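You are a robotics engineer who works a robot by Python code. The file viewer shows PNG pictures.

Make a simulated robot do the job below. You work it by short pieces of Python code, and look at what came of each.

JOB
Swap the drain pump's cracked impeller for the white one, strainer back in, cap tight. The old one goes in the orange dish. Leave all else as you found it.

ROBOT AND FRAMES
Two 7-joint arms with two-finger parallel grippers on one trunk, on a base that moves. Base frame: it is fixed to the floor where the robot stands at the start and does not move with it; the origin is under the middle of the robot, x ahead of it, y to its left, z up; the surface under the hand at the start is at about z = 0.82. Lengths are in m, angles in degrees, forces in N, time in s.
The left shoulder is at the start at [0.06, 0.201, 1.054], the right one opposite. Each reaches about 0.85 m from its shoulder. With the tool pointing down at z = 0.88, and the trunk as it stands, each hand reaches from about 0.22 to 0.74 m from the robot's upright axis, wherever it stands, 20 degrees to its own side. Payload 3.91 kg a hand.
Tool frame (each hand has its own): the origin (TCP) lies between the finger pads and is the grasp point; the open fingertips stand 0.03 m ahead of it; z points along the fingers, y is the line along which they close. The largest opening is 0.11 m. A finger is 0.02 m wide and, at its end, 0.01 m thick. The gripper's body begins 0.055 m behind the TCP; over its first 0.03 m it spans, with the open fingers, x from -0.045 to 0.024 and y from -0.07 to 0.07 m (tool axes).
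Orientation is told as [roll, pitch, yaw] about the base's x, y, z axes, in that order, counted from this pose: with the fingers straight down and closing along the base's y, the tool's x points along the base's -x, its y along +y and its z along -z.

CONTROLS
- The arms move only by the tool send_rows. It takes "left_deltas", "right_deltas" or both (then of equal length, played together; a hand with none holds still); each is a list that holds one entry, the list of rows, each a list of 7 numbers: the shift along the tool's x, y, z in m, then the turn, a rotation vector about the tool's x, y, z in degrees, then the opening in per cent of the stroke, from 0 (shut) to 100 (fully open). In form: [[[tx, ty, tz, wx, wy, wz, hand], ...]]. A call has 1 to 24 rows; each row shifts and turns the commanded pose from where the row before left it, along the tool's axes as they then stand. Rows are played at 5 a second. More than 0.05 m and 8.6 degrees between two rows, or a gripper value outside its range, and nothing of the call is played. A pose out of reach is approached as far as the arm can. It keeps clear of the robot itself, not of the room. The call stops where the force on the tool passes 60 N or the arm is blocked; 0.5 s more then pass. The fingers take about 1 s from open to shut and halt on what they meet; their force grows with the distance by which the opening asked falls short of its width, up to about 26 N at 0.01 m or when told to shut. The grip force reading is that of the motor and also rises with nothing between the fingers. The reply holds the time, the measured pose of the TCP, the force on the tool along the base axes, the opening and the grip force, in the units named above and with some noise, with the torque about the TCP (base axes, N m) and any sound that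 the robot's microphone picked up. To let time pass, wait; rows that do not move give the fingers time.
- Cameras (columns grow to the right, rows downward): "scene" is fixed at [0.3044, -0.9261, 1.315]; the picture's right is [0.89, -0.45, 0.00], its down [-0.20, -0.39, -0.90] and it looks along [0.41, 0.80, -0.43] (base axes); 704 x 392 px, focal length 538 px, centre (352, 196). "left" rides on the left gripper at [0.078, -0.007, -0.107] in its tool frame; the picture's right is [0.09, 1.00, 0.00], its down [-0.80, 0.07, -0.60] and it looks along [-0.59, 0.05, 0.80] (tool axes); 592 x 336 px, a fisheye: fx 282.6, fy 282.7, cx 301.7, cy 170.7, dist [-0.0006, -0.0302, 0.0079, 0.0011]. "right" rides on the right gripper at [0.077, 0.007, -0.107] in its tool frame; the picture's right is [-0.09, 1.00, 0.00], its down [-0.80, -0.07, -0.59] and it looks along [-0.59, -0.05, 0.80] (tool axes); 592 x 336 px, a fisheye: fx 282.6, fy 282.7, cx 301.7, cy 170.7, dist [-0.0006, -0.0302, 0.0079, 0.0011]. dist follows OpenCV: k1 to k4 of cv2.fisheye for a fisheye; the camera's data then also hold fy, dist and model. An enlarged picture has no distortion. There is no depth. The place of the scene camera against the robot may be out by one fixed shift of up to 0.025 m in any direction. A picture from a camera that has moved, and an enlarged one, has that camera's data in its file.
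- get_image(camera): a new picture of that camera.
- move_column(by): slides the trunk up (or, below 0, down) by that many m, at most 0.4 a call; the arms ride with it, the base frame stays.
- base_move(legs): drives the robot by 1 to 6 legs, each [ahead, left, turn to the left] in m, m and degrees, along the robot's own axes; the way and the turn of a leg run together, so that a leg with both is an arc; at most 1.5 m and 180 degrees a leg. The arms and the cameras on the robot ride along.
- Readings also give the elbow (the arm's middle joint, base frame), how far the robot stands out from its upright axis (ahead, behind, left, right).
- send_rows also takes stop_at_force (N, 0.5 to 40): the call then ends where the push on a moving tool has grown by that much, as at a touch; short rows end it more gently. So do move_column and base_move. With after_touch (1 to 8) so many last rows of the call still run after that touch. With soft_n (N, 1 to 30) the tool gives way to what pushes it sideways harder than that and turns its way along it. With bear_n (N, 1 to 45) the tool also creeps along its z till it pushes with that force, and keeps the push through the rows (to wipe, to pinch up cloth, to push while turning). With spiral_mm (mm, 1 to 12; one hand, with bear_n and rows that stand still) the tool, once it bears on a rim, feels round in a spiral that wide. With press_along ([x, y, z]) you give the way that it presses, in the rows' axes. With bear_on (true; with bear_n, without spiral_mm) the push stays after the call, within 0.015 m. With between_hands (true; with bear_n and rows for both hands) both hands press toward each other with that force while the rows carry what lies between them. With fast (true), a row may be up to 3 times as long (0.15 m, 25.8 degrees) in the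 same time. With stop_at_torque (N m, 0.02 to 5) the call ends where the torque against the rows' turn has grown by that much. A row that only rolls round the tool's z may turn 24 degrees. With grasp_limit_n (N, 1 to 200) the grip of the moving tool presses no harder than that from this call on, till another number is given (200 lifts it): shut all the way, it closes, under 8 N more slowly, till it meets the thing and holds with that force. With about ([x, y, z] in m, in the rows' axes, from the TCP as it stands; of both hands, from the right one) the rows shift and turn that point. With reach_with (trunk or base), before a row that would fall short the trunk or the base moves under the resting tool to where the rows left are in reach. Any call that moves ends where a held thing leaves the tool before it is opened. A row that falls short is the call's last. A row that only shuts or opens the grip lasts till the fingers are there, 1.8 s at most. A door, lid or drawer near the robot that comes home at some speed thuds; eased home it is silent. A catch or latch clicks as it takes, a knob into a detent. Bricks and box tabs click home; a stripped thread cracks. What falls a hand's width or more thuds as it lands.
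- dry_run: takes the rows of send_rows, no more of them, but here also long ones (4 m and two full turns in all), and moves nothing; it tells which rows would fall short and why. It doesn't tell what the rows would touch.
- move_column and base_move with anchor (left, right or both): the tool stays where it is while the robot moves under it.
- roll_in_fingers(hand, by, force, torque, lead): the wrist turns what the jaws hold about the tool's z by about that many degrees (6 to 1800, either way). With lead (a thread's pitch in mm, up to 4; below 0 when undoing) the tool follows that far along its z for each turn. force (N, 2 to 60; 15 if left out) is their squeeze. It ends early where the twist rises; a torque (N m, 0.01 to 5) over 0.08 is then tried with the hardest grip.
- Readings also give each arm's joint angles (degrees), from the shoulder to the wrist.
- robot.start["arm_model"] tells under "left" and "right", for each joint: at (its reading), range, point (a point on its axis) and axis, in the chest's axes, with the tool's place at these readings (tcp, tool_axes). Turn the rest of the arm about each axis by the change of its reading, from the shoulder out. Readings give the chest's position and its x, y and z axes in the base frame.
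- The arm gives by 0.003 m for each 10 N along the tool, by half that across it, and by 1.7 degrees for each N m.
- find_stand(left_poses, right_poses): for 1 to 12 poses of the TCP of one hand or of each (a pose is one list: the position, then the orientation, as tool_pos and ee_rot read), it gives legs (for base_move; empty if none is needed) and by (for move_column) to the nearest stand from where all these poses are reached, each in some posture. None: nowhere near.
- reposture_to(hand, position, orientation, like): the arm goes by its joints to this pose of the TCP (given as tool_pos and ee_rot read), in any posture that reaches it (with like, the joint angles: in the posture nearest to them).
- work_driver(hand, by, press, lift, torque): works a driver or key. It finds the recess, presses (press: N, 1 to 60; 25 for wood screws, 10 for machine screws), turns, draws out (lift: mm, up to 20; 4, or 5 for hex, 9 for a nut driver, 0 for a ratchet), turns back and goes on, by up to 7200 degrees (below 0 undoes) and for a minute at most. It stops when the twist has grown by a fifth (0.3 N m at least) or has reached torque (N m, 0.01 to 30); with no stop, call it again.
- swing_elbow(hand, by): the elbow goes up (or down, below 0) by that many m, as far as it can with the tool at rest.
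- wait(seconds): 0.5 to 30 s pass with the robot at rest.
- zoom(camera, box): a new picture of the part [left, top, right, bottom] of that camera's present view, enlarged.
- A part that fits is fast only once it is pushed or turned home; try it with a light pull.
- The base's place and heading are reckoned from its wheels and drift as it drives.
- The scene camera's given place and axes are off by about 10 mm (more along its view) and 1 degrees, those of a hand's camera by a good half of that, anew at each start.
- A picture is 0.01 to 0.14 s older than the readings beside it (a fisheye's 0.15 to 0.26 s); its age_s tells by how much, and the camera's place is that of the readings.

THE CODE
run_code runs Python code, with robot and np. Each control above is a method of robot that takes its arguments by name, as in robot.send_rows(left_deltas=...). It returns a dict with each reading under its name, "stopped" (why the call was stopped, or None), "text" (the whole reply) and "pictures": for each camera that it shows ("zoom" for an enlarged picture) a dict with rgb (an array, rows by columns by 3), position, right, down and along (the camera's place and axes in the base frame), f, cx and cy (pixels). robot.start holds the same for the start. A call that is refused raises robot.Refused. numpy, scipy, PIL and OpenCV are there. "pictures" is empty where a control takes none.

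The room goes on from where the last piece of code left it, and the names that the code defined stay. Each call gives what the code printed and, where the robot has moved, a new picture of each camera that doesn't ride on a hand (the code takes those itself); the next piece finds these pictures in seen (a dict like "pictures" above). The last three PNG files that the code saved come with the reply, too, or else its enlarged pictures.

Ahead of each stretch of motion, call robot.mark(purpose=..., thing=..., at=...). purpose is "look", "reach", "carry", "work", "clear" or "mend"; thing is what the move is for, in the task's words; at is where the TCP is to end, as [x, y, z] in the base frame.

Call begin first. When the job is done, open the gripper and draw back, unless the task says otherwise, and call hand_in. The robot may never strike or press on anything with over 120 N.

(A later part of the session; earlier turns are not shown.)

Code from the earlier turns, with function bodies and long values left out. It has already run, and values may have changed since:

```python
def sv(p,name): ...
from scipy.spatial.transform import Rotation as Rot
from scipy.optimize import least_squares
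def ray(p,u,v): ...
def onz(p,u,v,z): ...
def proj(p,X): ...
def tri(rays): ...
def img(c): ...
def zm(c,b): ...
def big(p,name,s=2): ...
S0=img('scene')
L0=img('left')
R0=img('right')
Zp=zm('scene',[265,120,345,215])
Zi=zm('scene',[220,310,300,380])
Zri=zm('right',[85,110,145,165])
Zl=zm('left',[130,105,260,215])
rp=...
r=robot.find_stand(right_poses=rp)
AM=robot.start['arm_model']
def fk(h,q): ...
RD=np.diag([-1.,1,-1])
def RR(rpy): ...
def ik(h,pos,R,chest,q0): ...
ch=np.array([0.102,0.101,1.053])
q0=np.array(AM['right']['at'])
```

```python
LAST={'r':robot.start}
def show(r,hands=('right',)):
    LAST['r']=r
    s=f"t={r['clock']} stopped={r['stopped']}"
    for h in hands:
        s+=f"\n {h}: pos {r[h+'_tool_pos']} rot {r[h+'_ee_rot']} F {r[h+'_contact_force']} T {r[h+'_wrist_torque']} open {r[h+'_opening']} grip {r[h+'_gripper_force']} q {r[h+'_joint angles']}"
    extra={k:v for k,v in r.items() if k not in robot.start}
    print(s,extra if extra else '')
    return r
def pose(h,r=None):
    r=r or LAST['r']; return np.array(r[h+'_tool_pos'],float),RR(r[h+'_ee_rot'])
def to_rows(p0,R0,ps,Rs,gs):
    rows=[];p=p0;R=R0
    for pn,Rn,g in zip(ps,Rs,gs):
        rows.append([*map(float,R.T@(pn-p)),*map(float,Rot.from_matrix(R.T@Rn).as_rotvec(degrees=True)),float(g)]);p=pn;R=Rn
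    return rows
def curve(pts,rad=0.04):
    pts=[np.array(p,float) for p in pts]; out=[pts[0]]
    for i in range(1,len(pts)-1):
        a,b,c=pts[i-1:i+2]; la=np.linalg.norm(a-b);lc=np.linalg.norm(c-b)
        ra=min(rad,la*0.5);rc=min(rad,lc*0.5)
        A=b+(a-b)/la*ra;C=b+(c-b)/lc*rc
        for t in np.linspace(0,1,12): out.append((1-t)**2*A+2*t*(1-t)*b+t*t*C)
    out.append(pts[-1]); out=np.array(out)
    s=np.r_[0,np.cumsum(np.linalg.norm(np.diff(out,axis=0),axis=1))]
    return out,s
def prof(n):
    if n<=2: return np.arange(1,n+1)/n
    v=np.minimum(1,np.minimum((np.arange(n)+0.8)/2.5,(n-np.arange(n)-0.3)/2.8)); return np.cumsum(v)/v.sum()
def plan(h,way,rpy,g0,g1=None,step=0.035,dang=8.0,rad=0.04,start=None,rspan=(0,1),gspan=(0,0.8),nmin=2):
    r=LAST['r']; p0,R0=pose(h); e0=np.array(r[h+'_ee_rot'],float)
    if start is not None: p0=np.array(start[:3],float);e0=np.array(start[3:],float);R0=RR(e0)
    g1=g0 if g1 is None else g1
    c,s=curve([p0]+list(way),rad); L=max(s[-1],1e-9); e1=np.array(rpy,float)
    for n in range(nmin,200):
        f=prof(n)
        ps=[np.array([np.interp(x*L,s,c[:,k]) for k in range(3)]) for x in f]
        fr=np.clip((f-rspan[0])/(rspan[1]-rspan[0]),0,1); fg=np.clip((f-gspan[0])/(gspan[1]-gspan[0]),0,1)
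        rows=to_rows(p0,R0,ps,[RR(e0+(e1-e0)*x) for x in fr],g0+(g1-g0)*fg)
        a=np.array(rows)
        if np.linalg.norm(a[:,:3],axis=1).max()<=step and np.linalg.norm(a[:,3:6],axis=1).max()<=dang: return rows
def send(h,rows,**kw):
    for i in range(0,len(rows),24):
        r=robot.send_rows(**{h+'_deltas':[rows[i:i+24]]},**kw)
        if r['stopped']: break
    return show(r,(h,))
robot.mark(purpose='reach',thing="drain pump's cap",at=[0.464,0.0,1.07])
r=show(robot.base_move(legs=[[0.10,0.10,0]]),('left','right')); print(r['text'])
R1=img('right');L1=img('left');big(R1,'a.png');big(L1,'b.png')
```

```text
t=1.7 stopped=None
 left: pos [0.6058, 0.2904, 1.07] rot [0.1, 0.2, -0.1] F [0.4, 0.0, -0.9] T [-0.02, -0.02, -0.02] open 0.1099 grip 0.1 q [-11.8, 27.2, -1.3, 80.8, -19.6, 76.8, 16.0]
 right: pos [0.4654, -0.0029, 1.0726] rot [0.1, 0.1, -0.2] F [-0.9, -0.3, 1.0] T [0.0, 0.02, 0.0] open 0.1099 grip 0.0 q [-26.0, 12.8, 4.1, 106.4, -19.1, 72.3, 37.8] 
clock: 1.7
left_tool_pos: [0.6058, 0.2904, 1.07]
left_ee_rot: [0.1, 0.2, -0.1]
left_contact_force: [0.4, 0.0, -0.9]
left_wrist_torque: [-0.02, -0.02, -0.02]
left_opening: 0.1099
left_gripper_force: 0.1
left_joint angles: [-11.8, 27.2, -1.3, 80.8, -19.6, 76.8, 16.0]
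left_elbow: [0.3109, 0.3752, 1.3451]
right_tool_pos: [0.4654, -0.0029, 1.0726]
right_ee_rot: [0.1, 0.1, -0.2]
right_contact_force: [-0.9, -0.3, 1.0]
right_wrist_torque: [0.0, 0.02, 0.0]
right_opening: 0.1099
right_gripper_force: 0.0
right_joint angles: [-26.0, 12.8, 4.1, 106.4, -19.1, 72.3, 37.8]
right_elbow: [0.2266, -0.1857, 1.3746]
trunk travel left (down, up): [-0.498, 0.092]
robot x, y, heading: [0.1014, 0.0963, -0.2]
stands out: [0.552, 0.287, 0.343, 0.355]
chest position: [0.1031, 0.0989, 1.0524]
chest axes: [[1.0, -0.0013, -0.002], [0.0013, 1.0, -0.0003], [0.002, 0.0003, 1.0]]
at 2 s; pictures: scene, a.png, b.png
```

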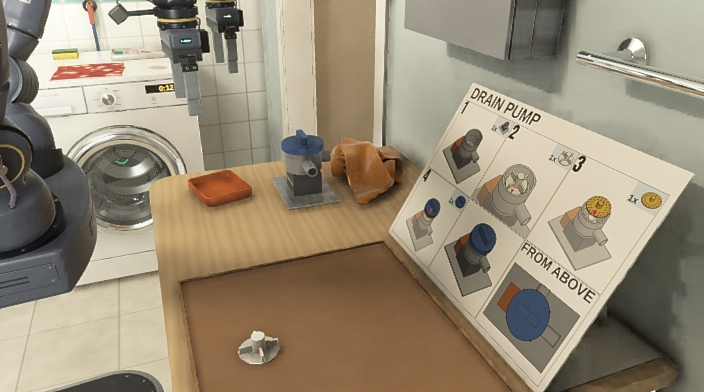

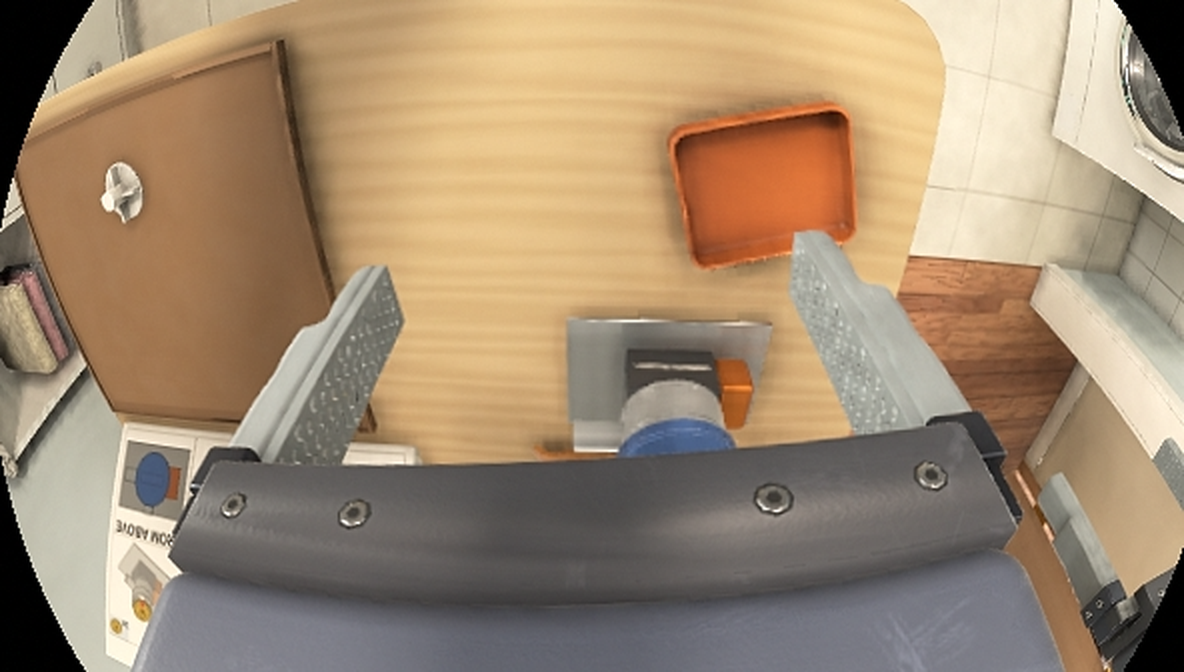

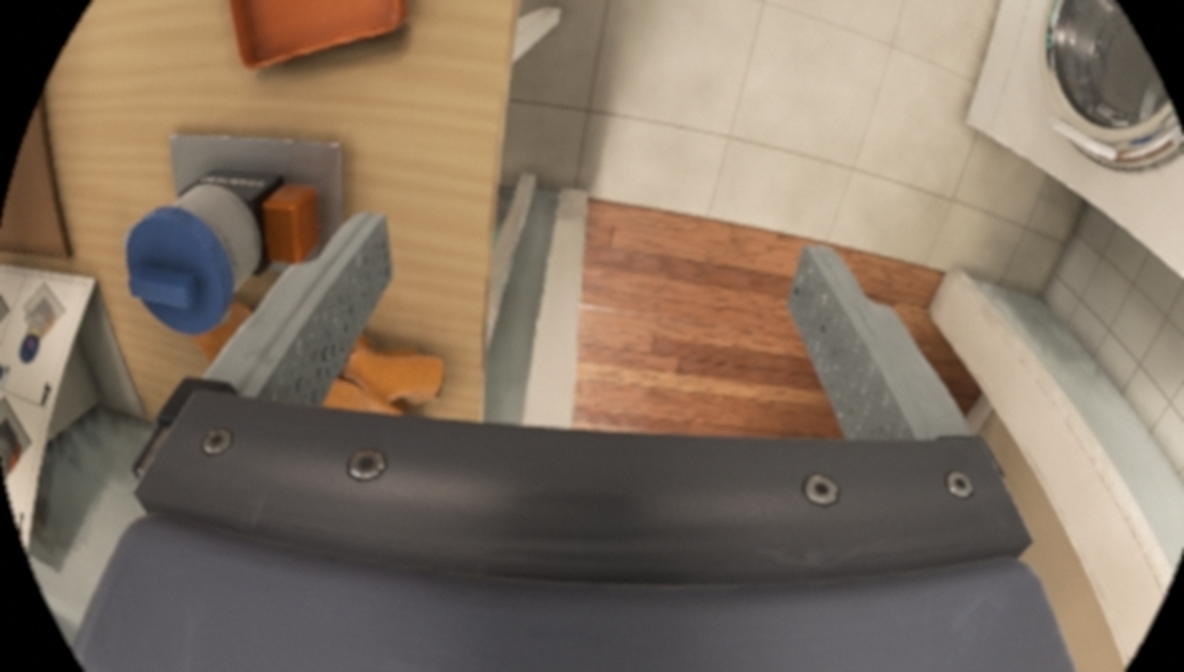

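```python
P1=LAST['r']
ZR1=zm('right',[275,140,400,240]); big(ZR1,'a.png')
ZL1=zm('left',[60,60,175,170]); big(ZL1,'b.png')
ZS1=zm('scene',[150,40,230,125]); big(ZS1,'c.png')
ZR1i=zm('right',[35,70,90,125])
```

```text
at 2 s; pictures: a.png, b.png, c.png
```

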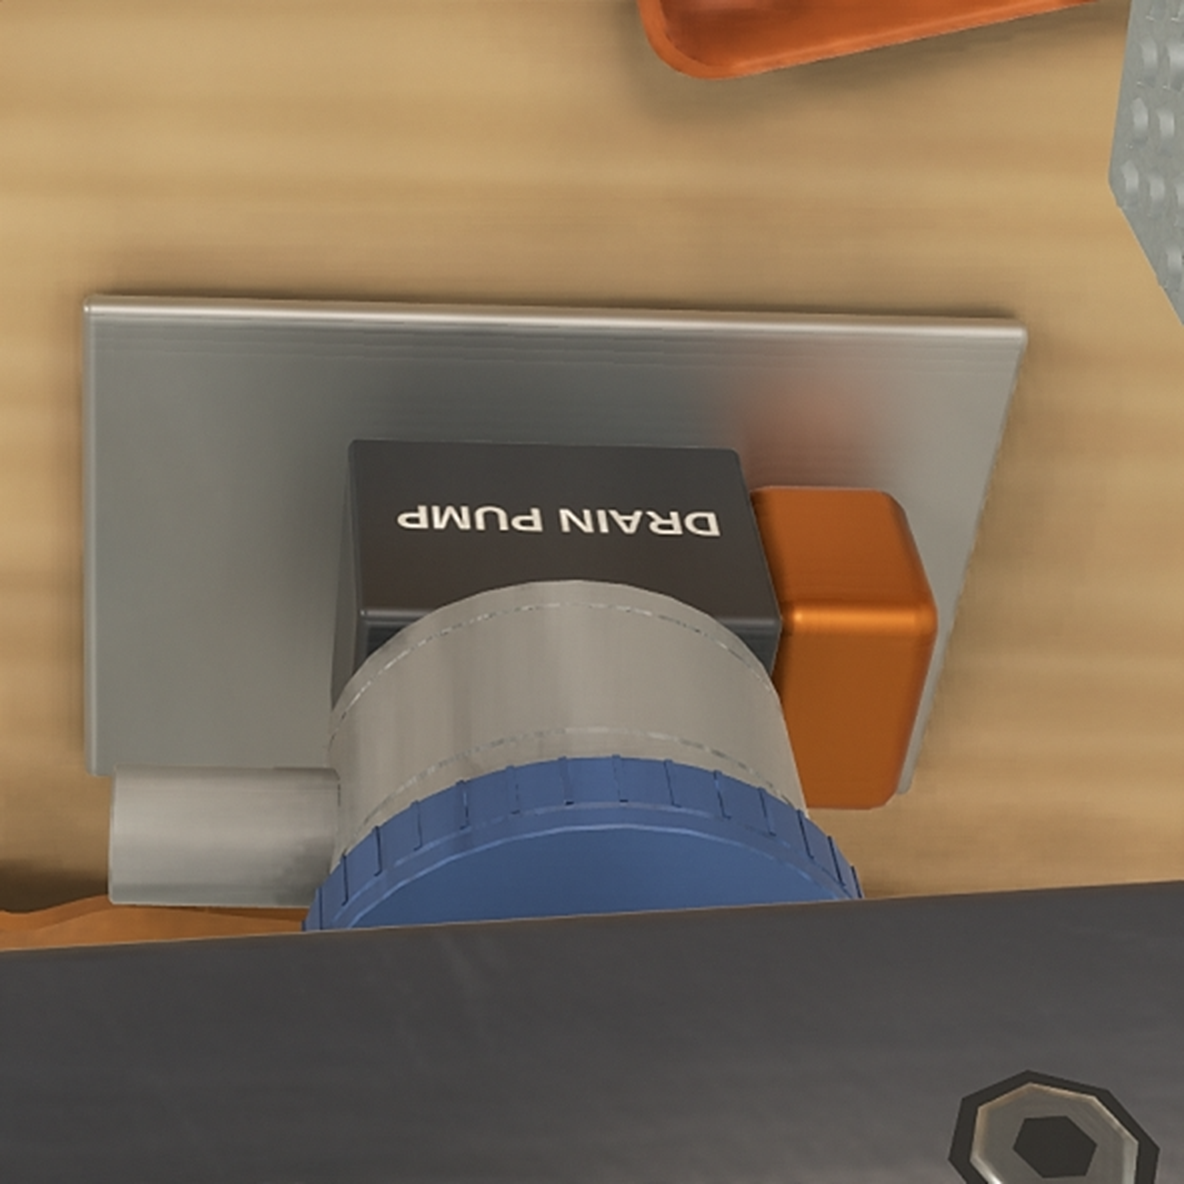

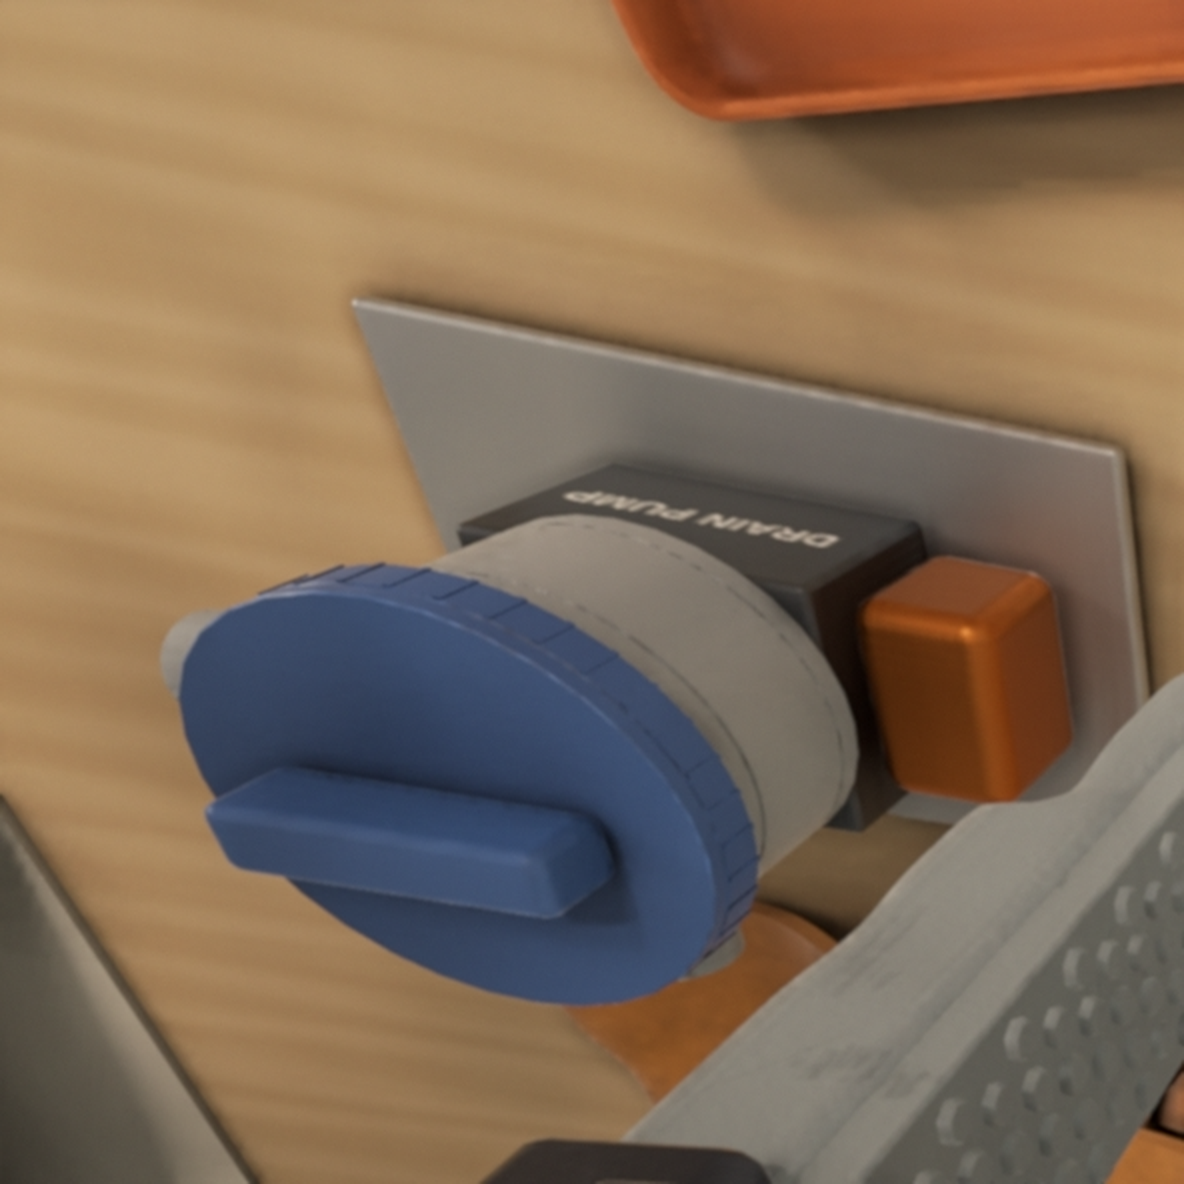

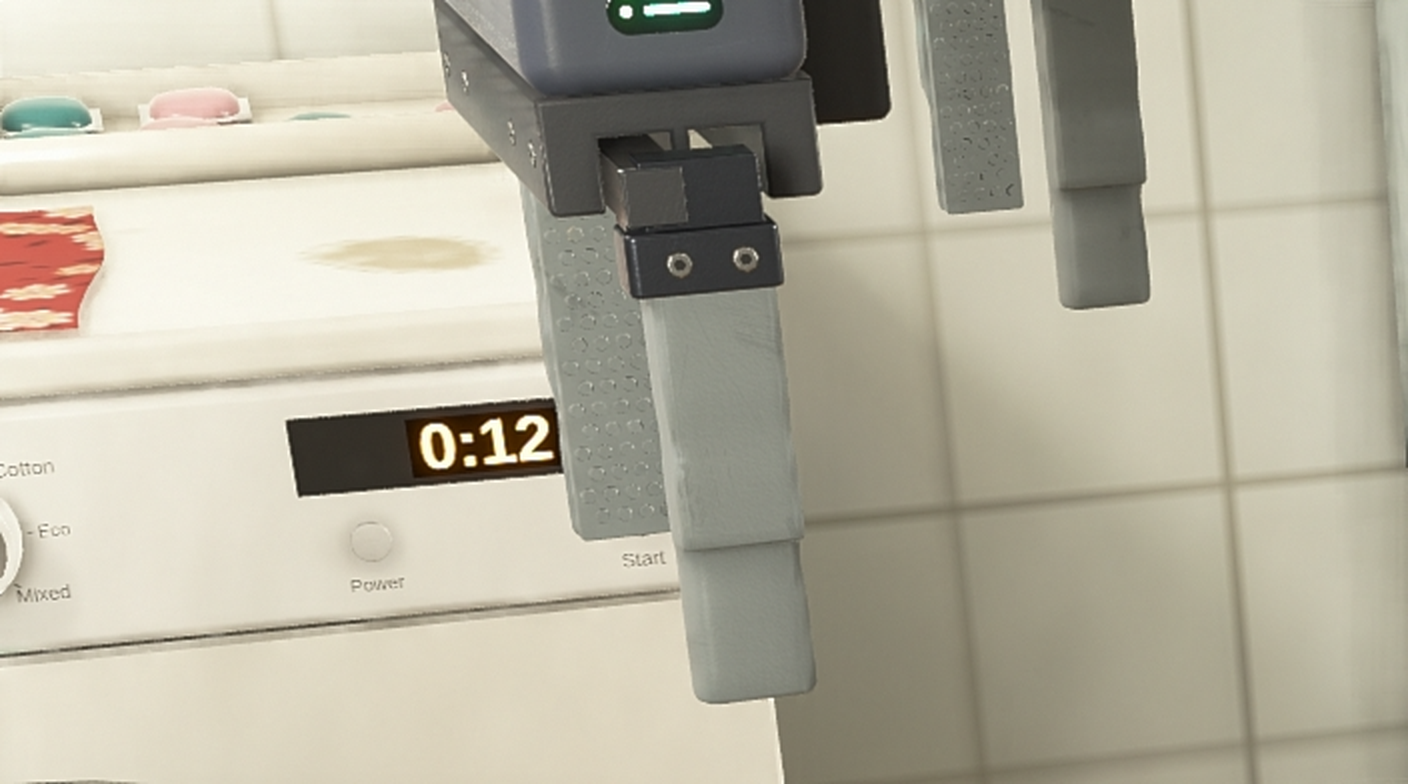

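```python
for nm,a,b in [('pl NR',(88,303),(355,302)),('pl NL',(1026,333),(1121,452)),('box top NR',(360,612),(460,528)),('box top NL',(780,625),(808,590)),('box bot NR',(351,441),(615,465)),('box bot NL',(738,451),(920,523))]:
    print(nm,tri([ray(ZR1,a[0]/2,a[1]/2),ray(ZL1,b[0]/2,b[1]/2)]))
print([onz(ZR1,u/2,v/2,0.828) for u,v in [(88,303),(1026,333),(908,792),(88,774)]])
for z in [0.95,0.96]:
    print(z,[onz(ZL1,u/2,v/2,z) for u,v in [(208,812),(535,858),(553,916),(238,868)]])
ZF1=zm('right',[150,115,225,190]); big(ZF1,'a.png')
ZF2=zm('right',[380,100,455,175]); big(ZF2,'b.png')
p,R=pose('right',P1)
for sy,Z in [(-1,ZF1),(1,ZF2)]:
    print([2*proj(Z,p+R@np.array([sx*0.01,sy*0.055,0.03]))[0] for sx in (1,-1)])
```

```text
pl NR (array([ 0.6171, -0.0422,  0.8336]), [0.002330076798364206, 0.002330076798364249])
pl NL (array([0.6367, 0.1135, 0.8318]), [0.0036731438202729093, 0.0036731438202730047])
box top NR (array([ 0.6479, -0.0008,  0.8794]), [0.0026684750693233127, 0.002668475069323288])
box top NL (array([0.6557, 0.065 , 0.8794]), [0.0032383826932014747, 0.0032383826932014565])
box bot NR (array([ 0.6478, -0.0006,  0.8348]), [0.0029506369456078823, 0.002950636945607648])
box bot NL (array([0.6552, 0.0653, 0.8354]), [0.0030158905992243605, 0.0030158905992243154])
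[array([ 0.6234, -0.044 ,  0.828 ]), array([0.6435, 0.1136, 0.828 ]), array([0.7518, 0.101 , 0.828 ]), array([ 0.7329, -0.0577,  0.828 ])]
0.95 [array([0.6727, 0.0001, 0.95  ]), array([0.6774, 0.0528, 0.95  ]), array([0.6898, 0.0504, 0.95  ]), array([ 0.6841, -0.0013,  0.95  ])]
0.96 [array([0.6663, 0.0125, 0.96  ]), array([0.6708, 0.0628, 0.96  ]), array([0.6827, 0.0606, 0.96  ]), array([0.6772, 0.0112, 0.96  ])]
[array([905.8149, 299.7429]), array([1034.2802,  687.9854])]
[array([295.4717, 327.4219]), array([236.4939, 734.1733])]
at 2 s; pictures: a.png, b.png
```

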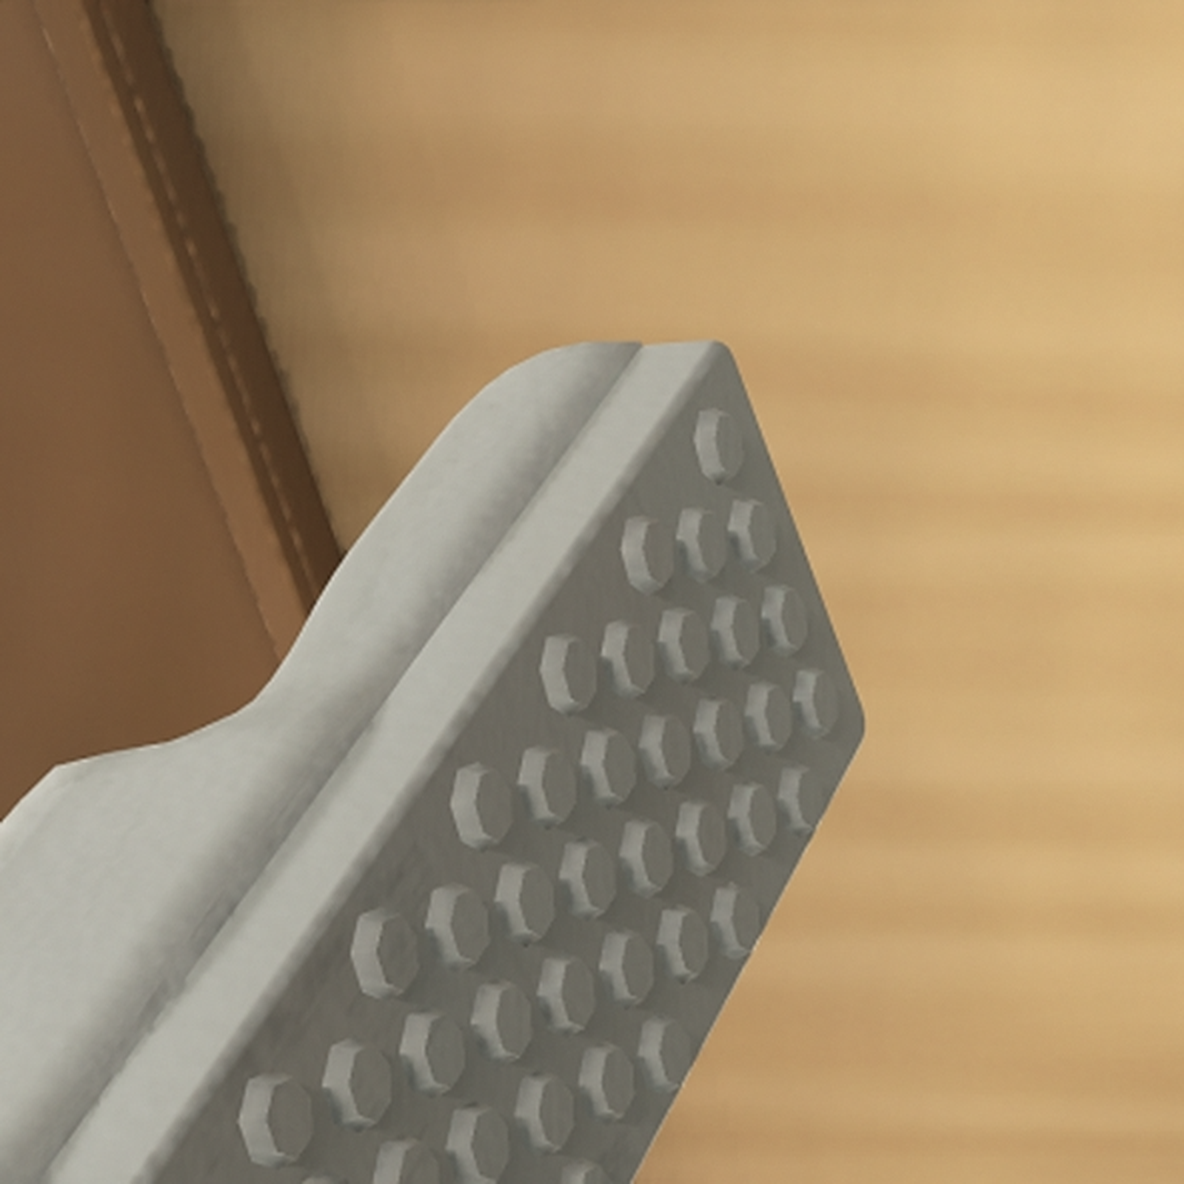

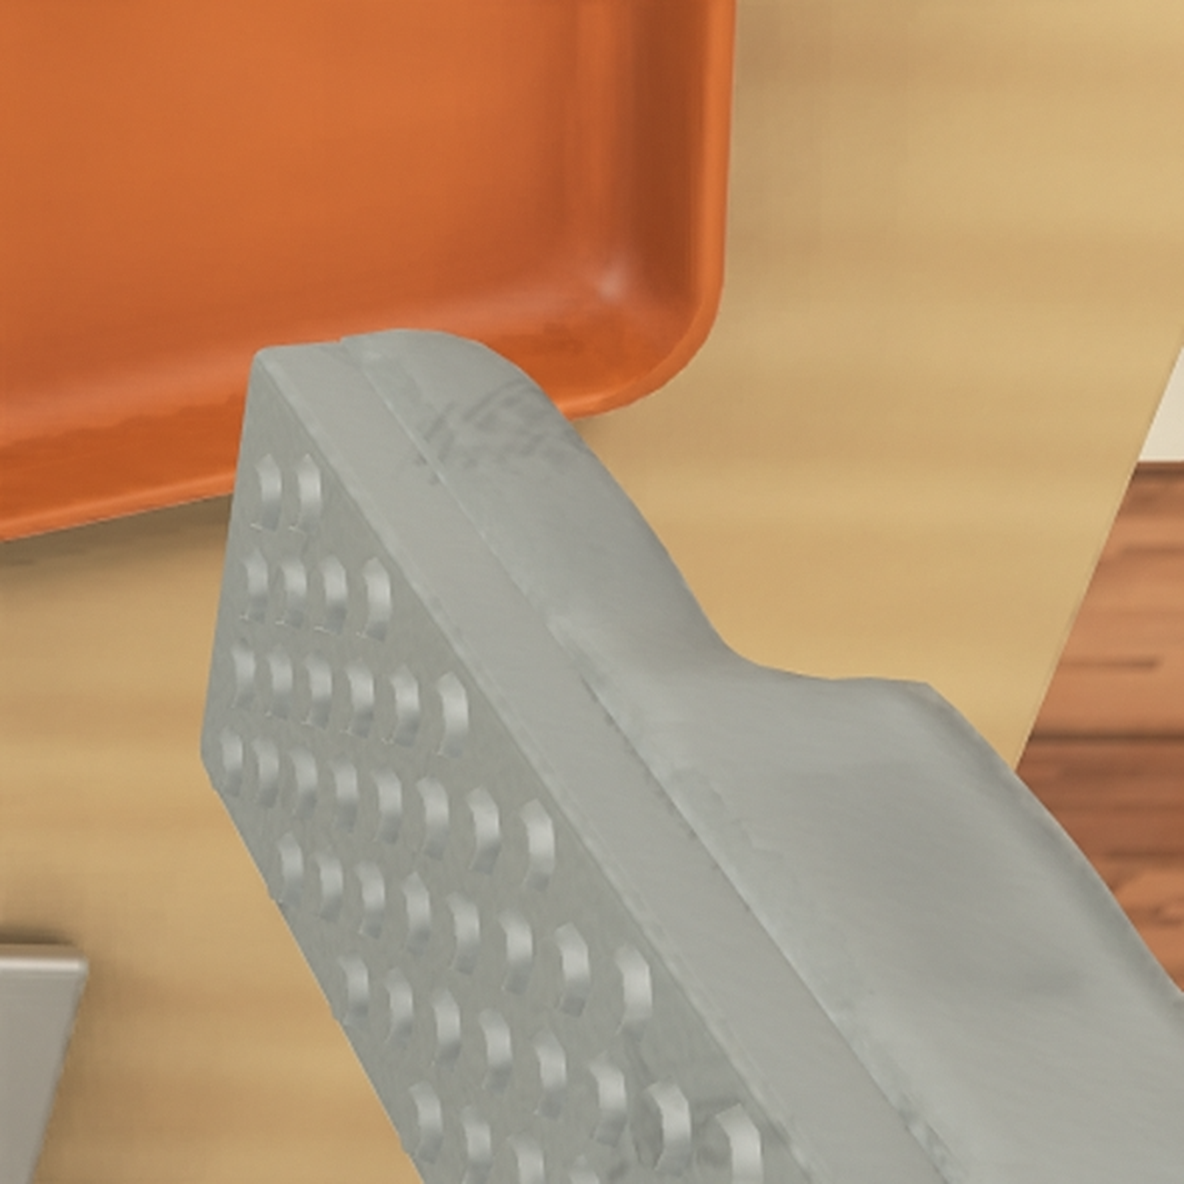

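```python
robot.mark(purpose='reach',thing="drain pump's cap",at=[0.684,0.03,1.015])
rows=plan('right',[[0.66,0.027,1.06],[0.684,0.03,1.015]],[0,0,-97],100,45)
print(len(rows),robot.dry_run(right_deltas=[rows])['text'])
P2=send('right',rows)
R2=img('right');big(R2,'a.png')
ZR2=zm('right',[215,20,385,190]); big(ZR2,'b.png')
ZS2=zm('scene',[255,70,355,170]); big(ZS2,'c.png')
```

```text
15 every row is in reach
t=5.1 stopped=None
 right: pos [0.6851, 0.0307, 1.0158] rot [0.0, -0.1, -97.0] F [-0.1, -0.2, -0.8] T [-0.02, 0.01, 0.02] open 0.0512 grip 0.1 q [-27.0, 50.6, -15.6, 60.0, -7.6, 76.2, 115.5] {"right joints allow a turn about the tool's z of": [80.0, -310.0]}
at 5 s; pictures: scene, a.png, b.png, c.png
```

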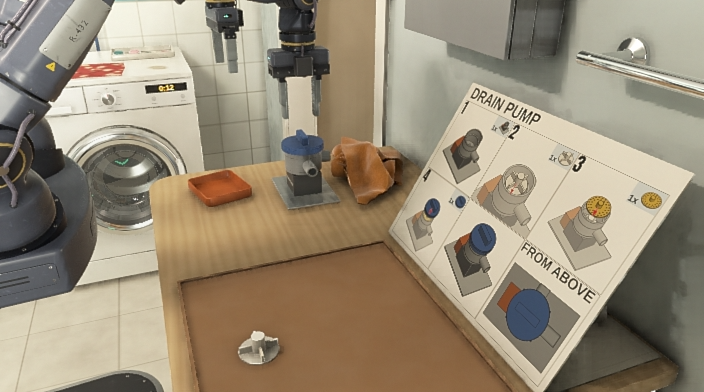

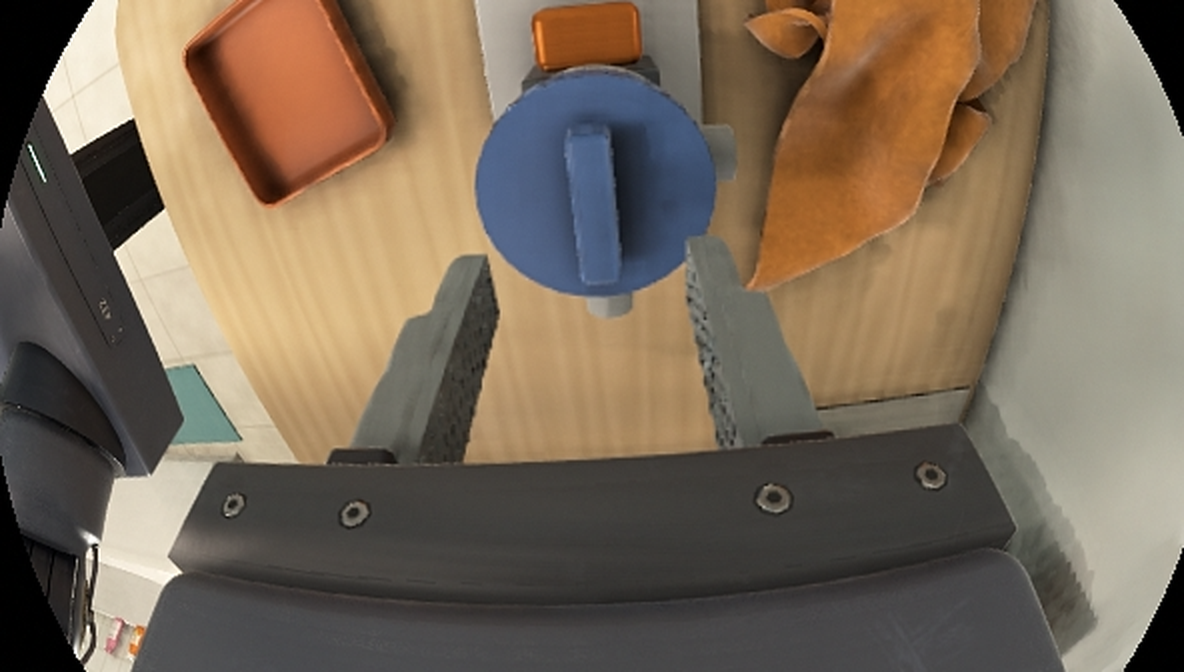

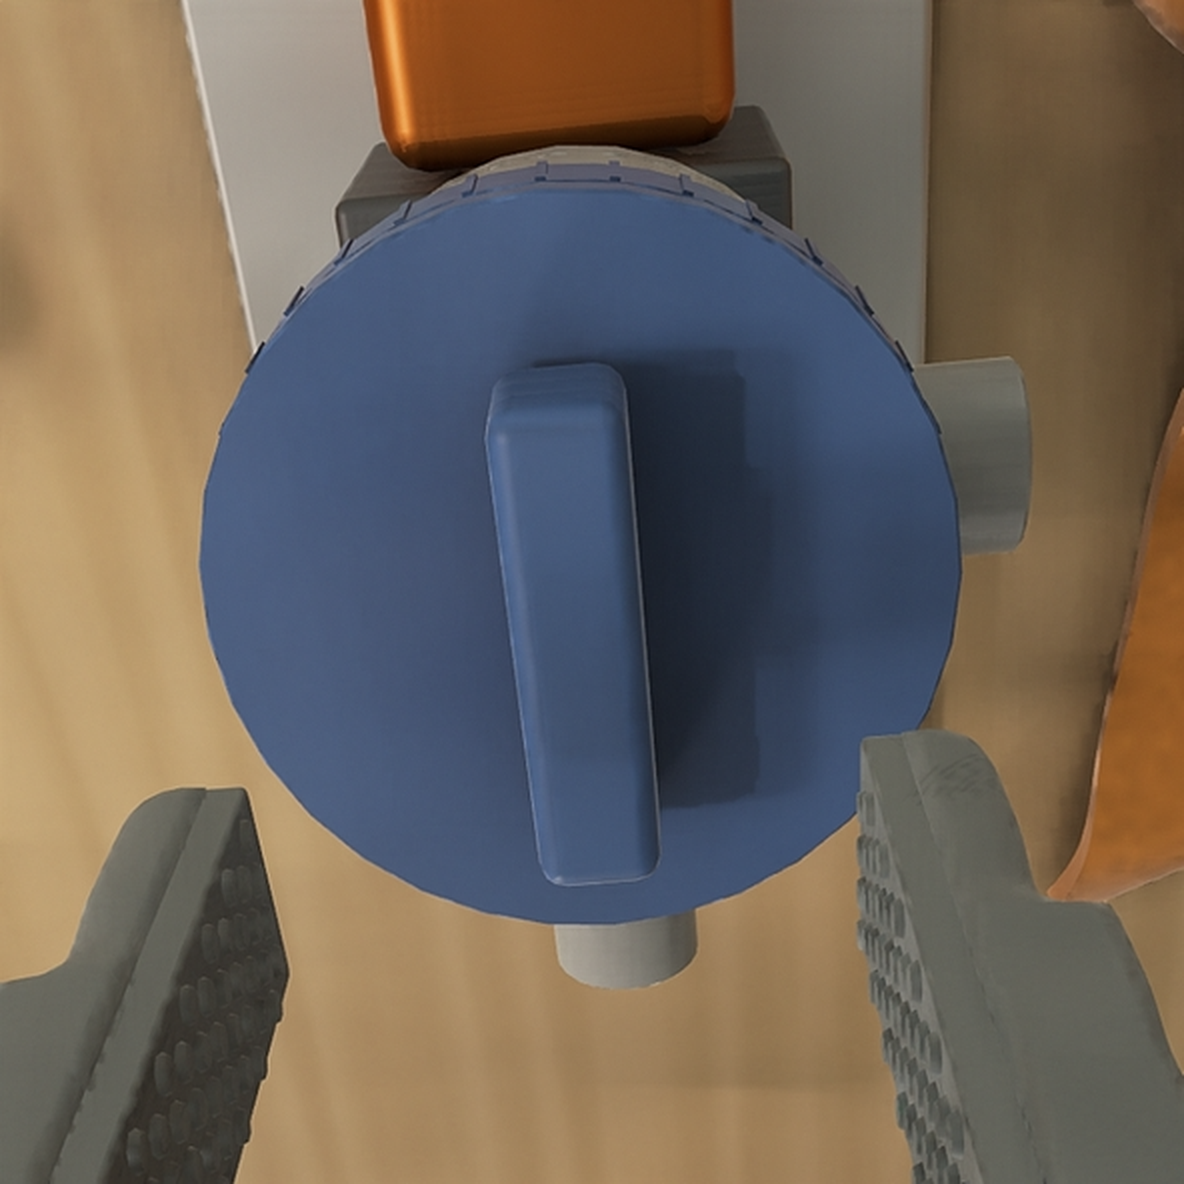

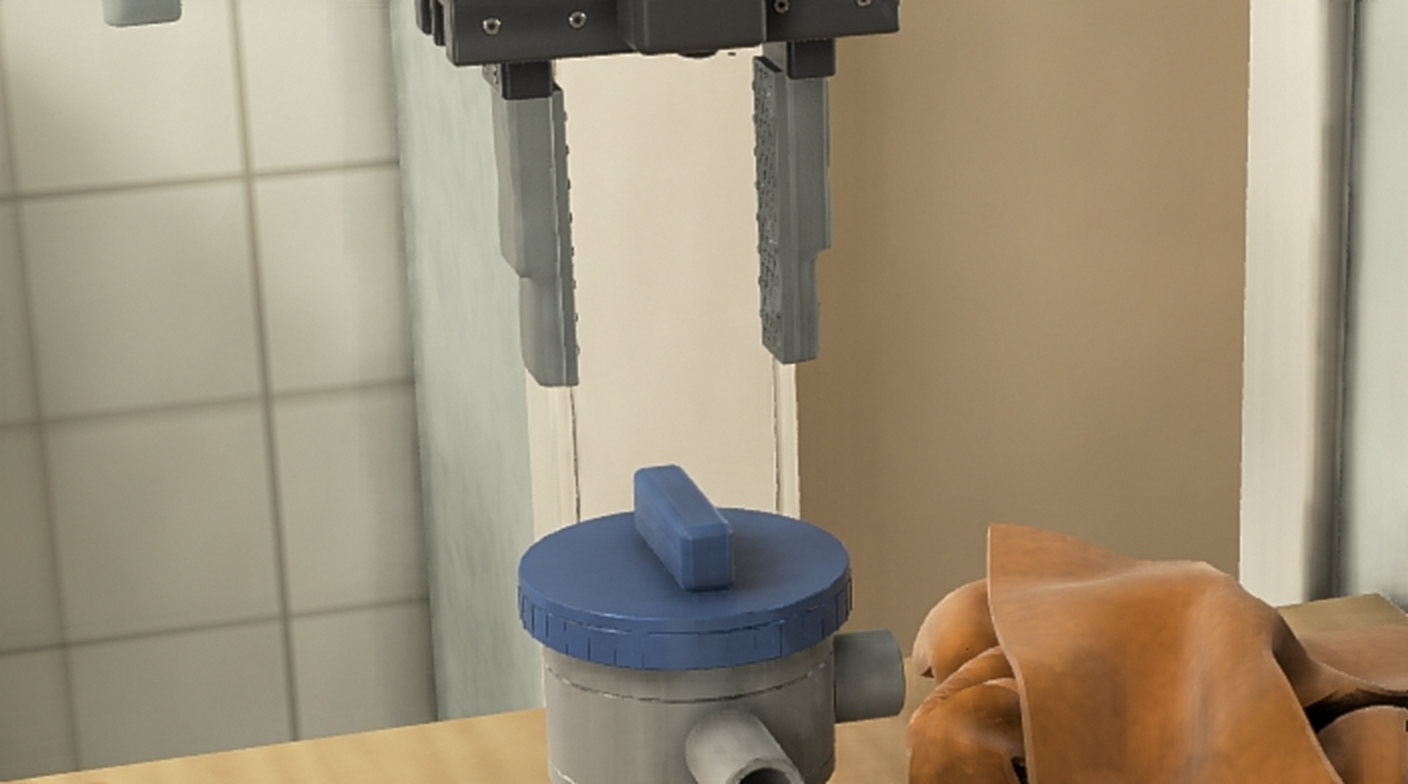

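```python
ZR2b=zm('right',[200,0,400,10]); big(ZR2b,'a.png')
ZL2=zm('left',[20,80,150,200]); big(ZL2,'b.png')
ZR2c=zm('right',[225,100,375,170]); big(ZR2c,'c.png')
```

```text
at 5 s; pictures: a.png, b.png, c.png
```

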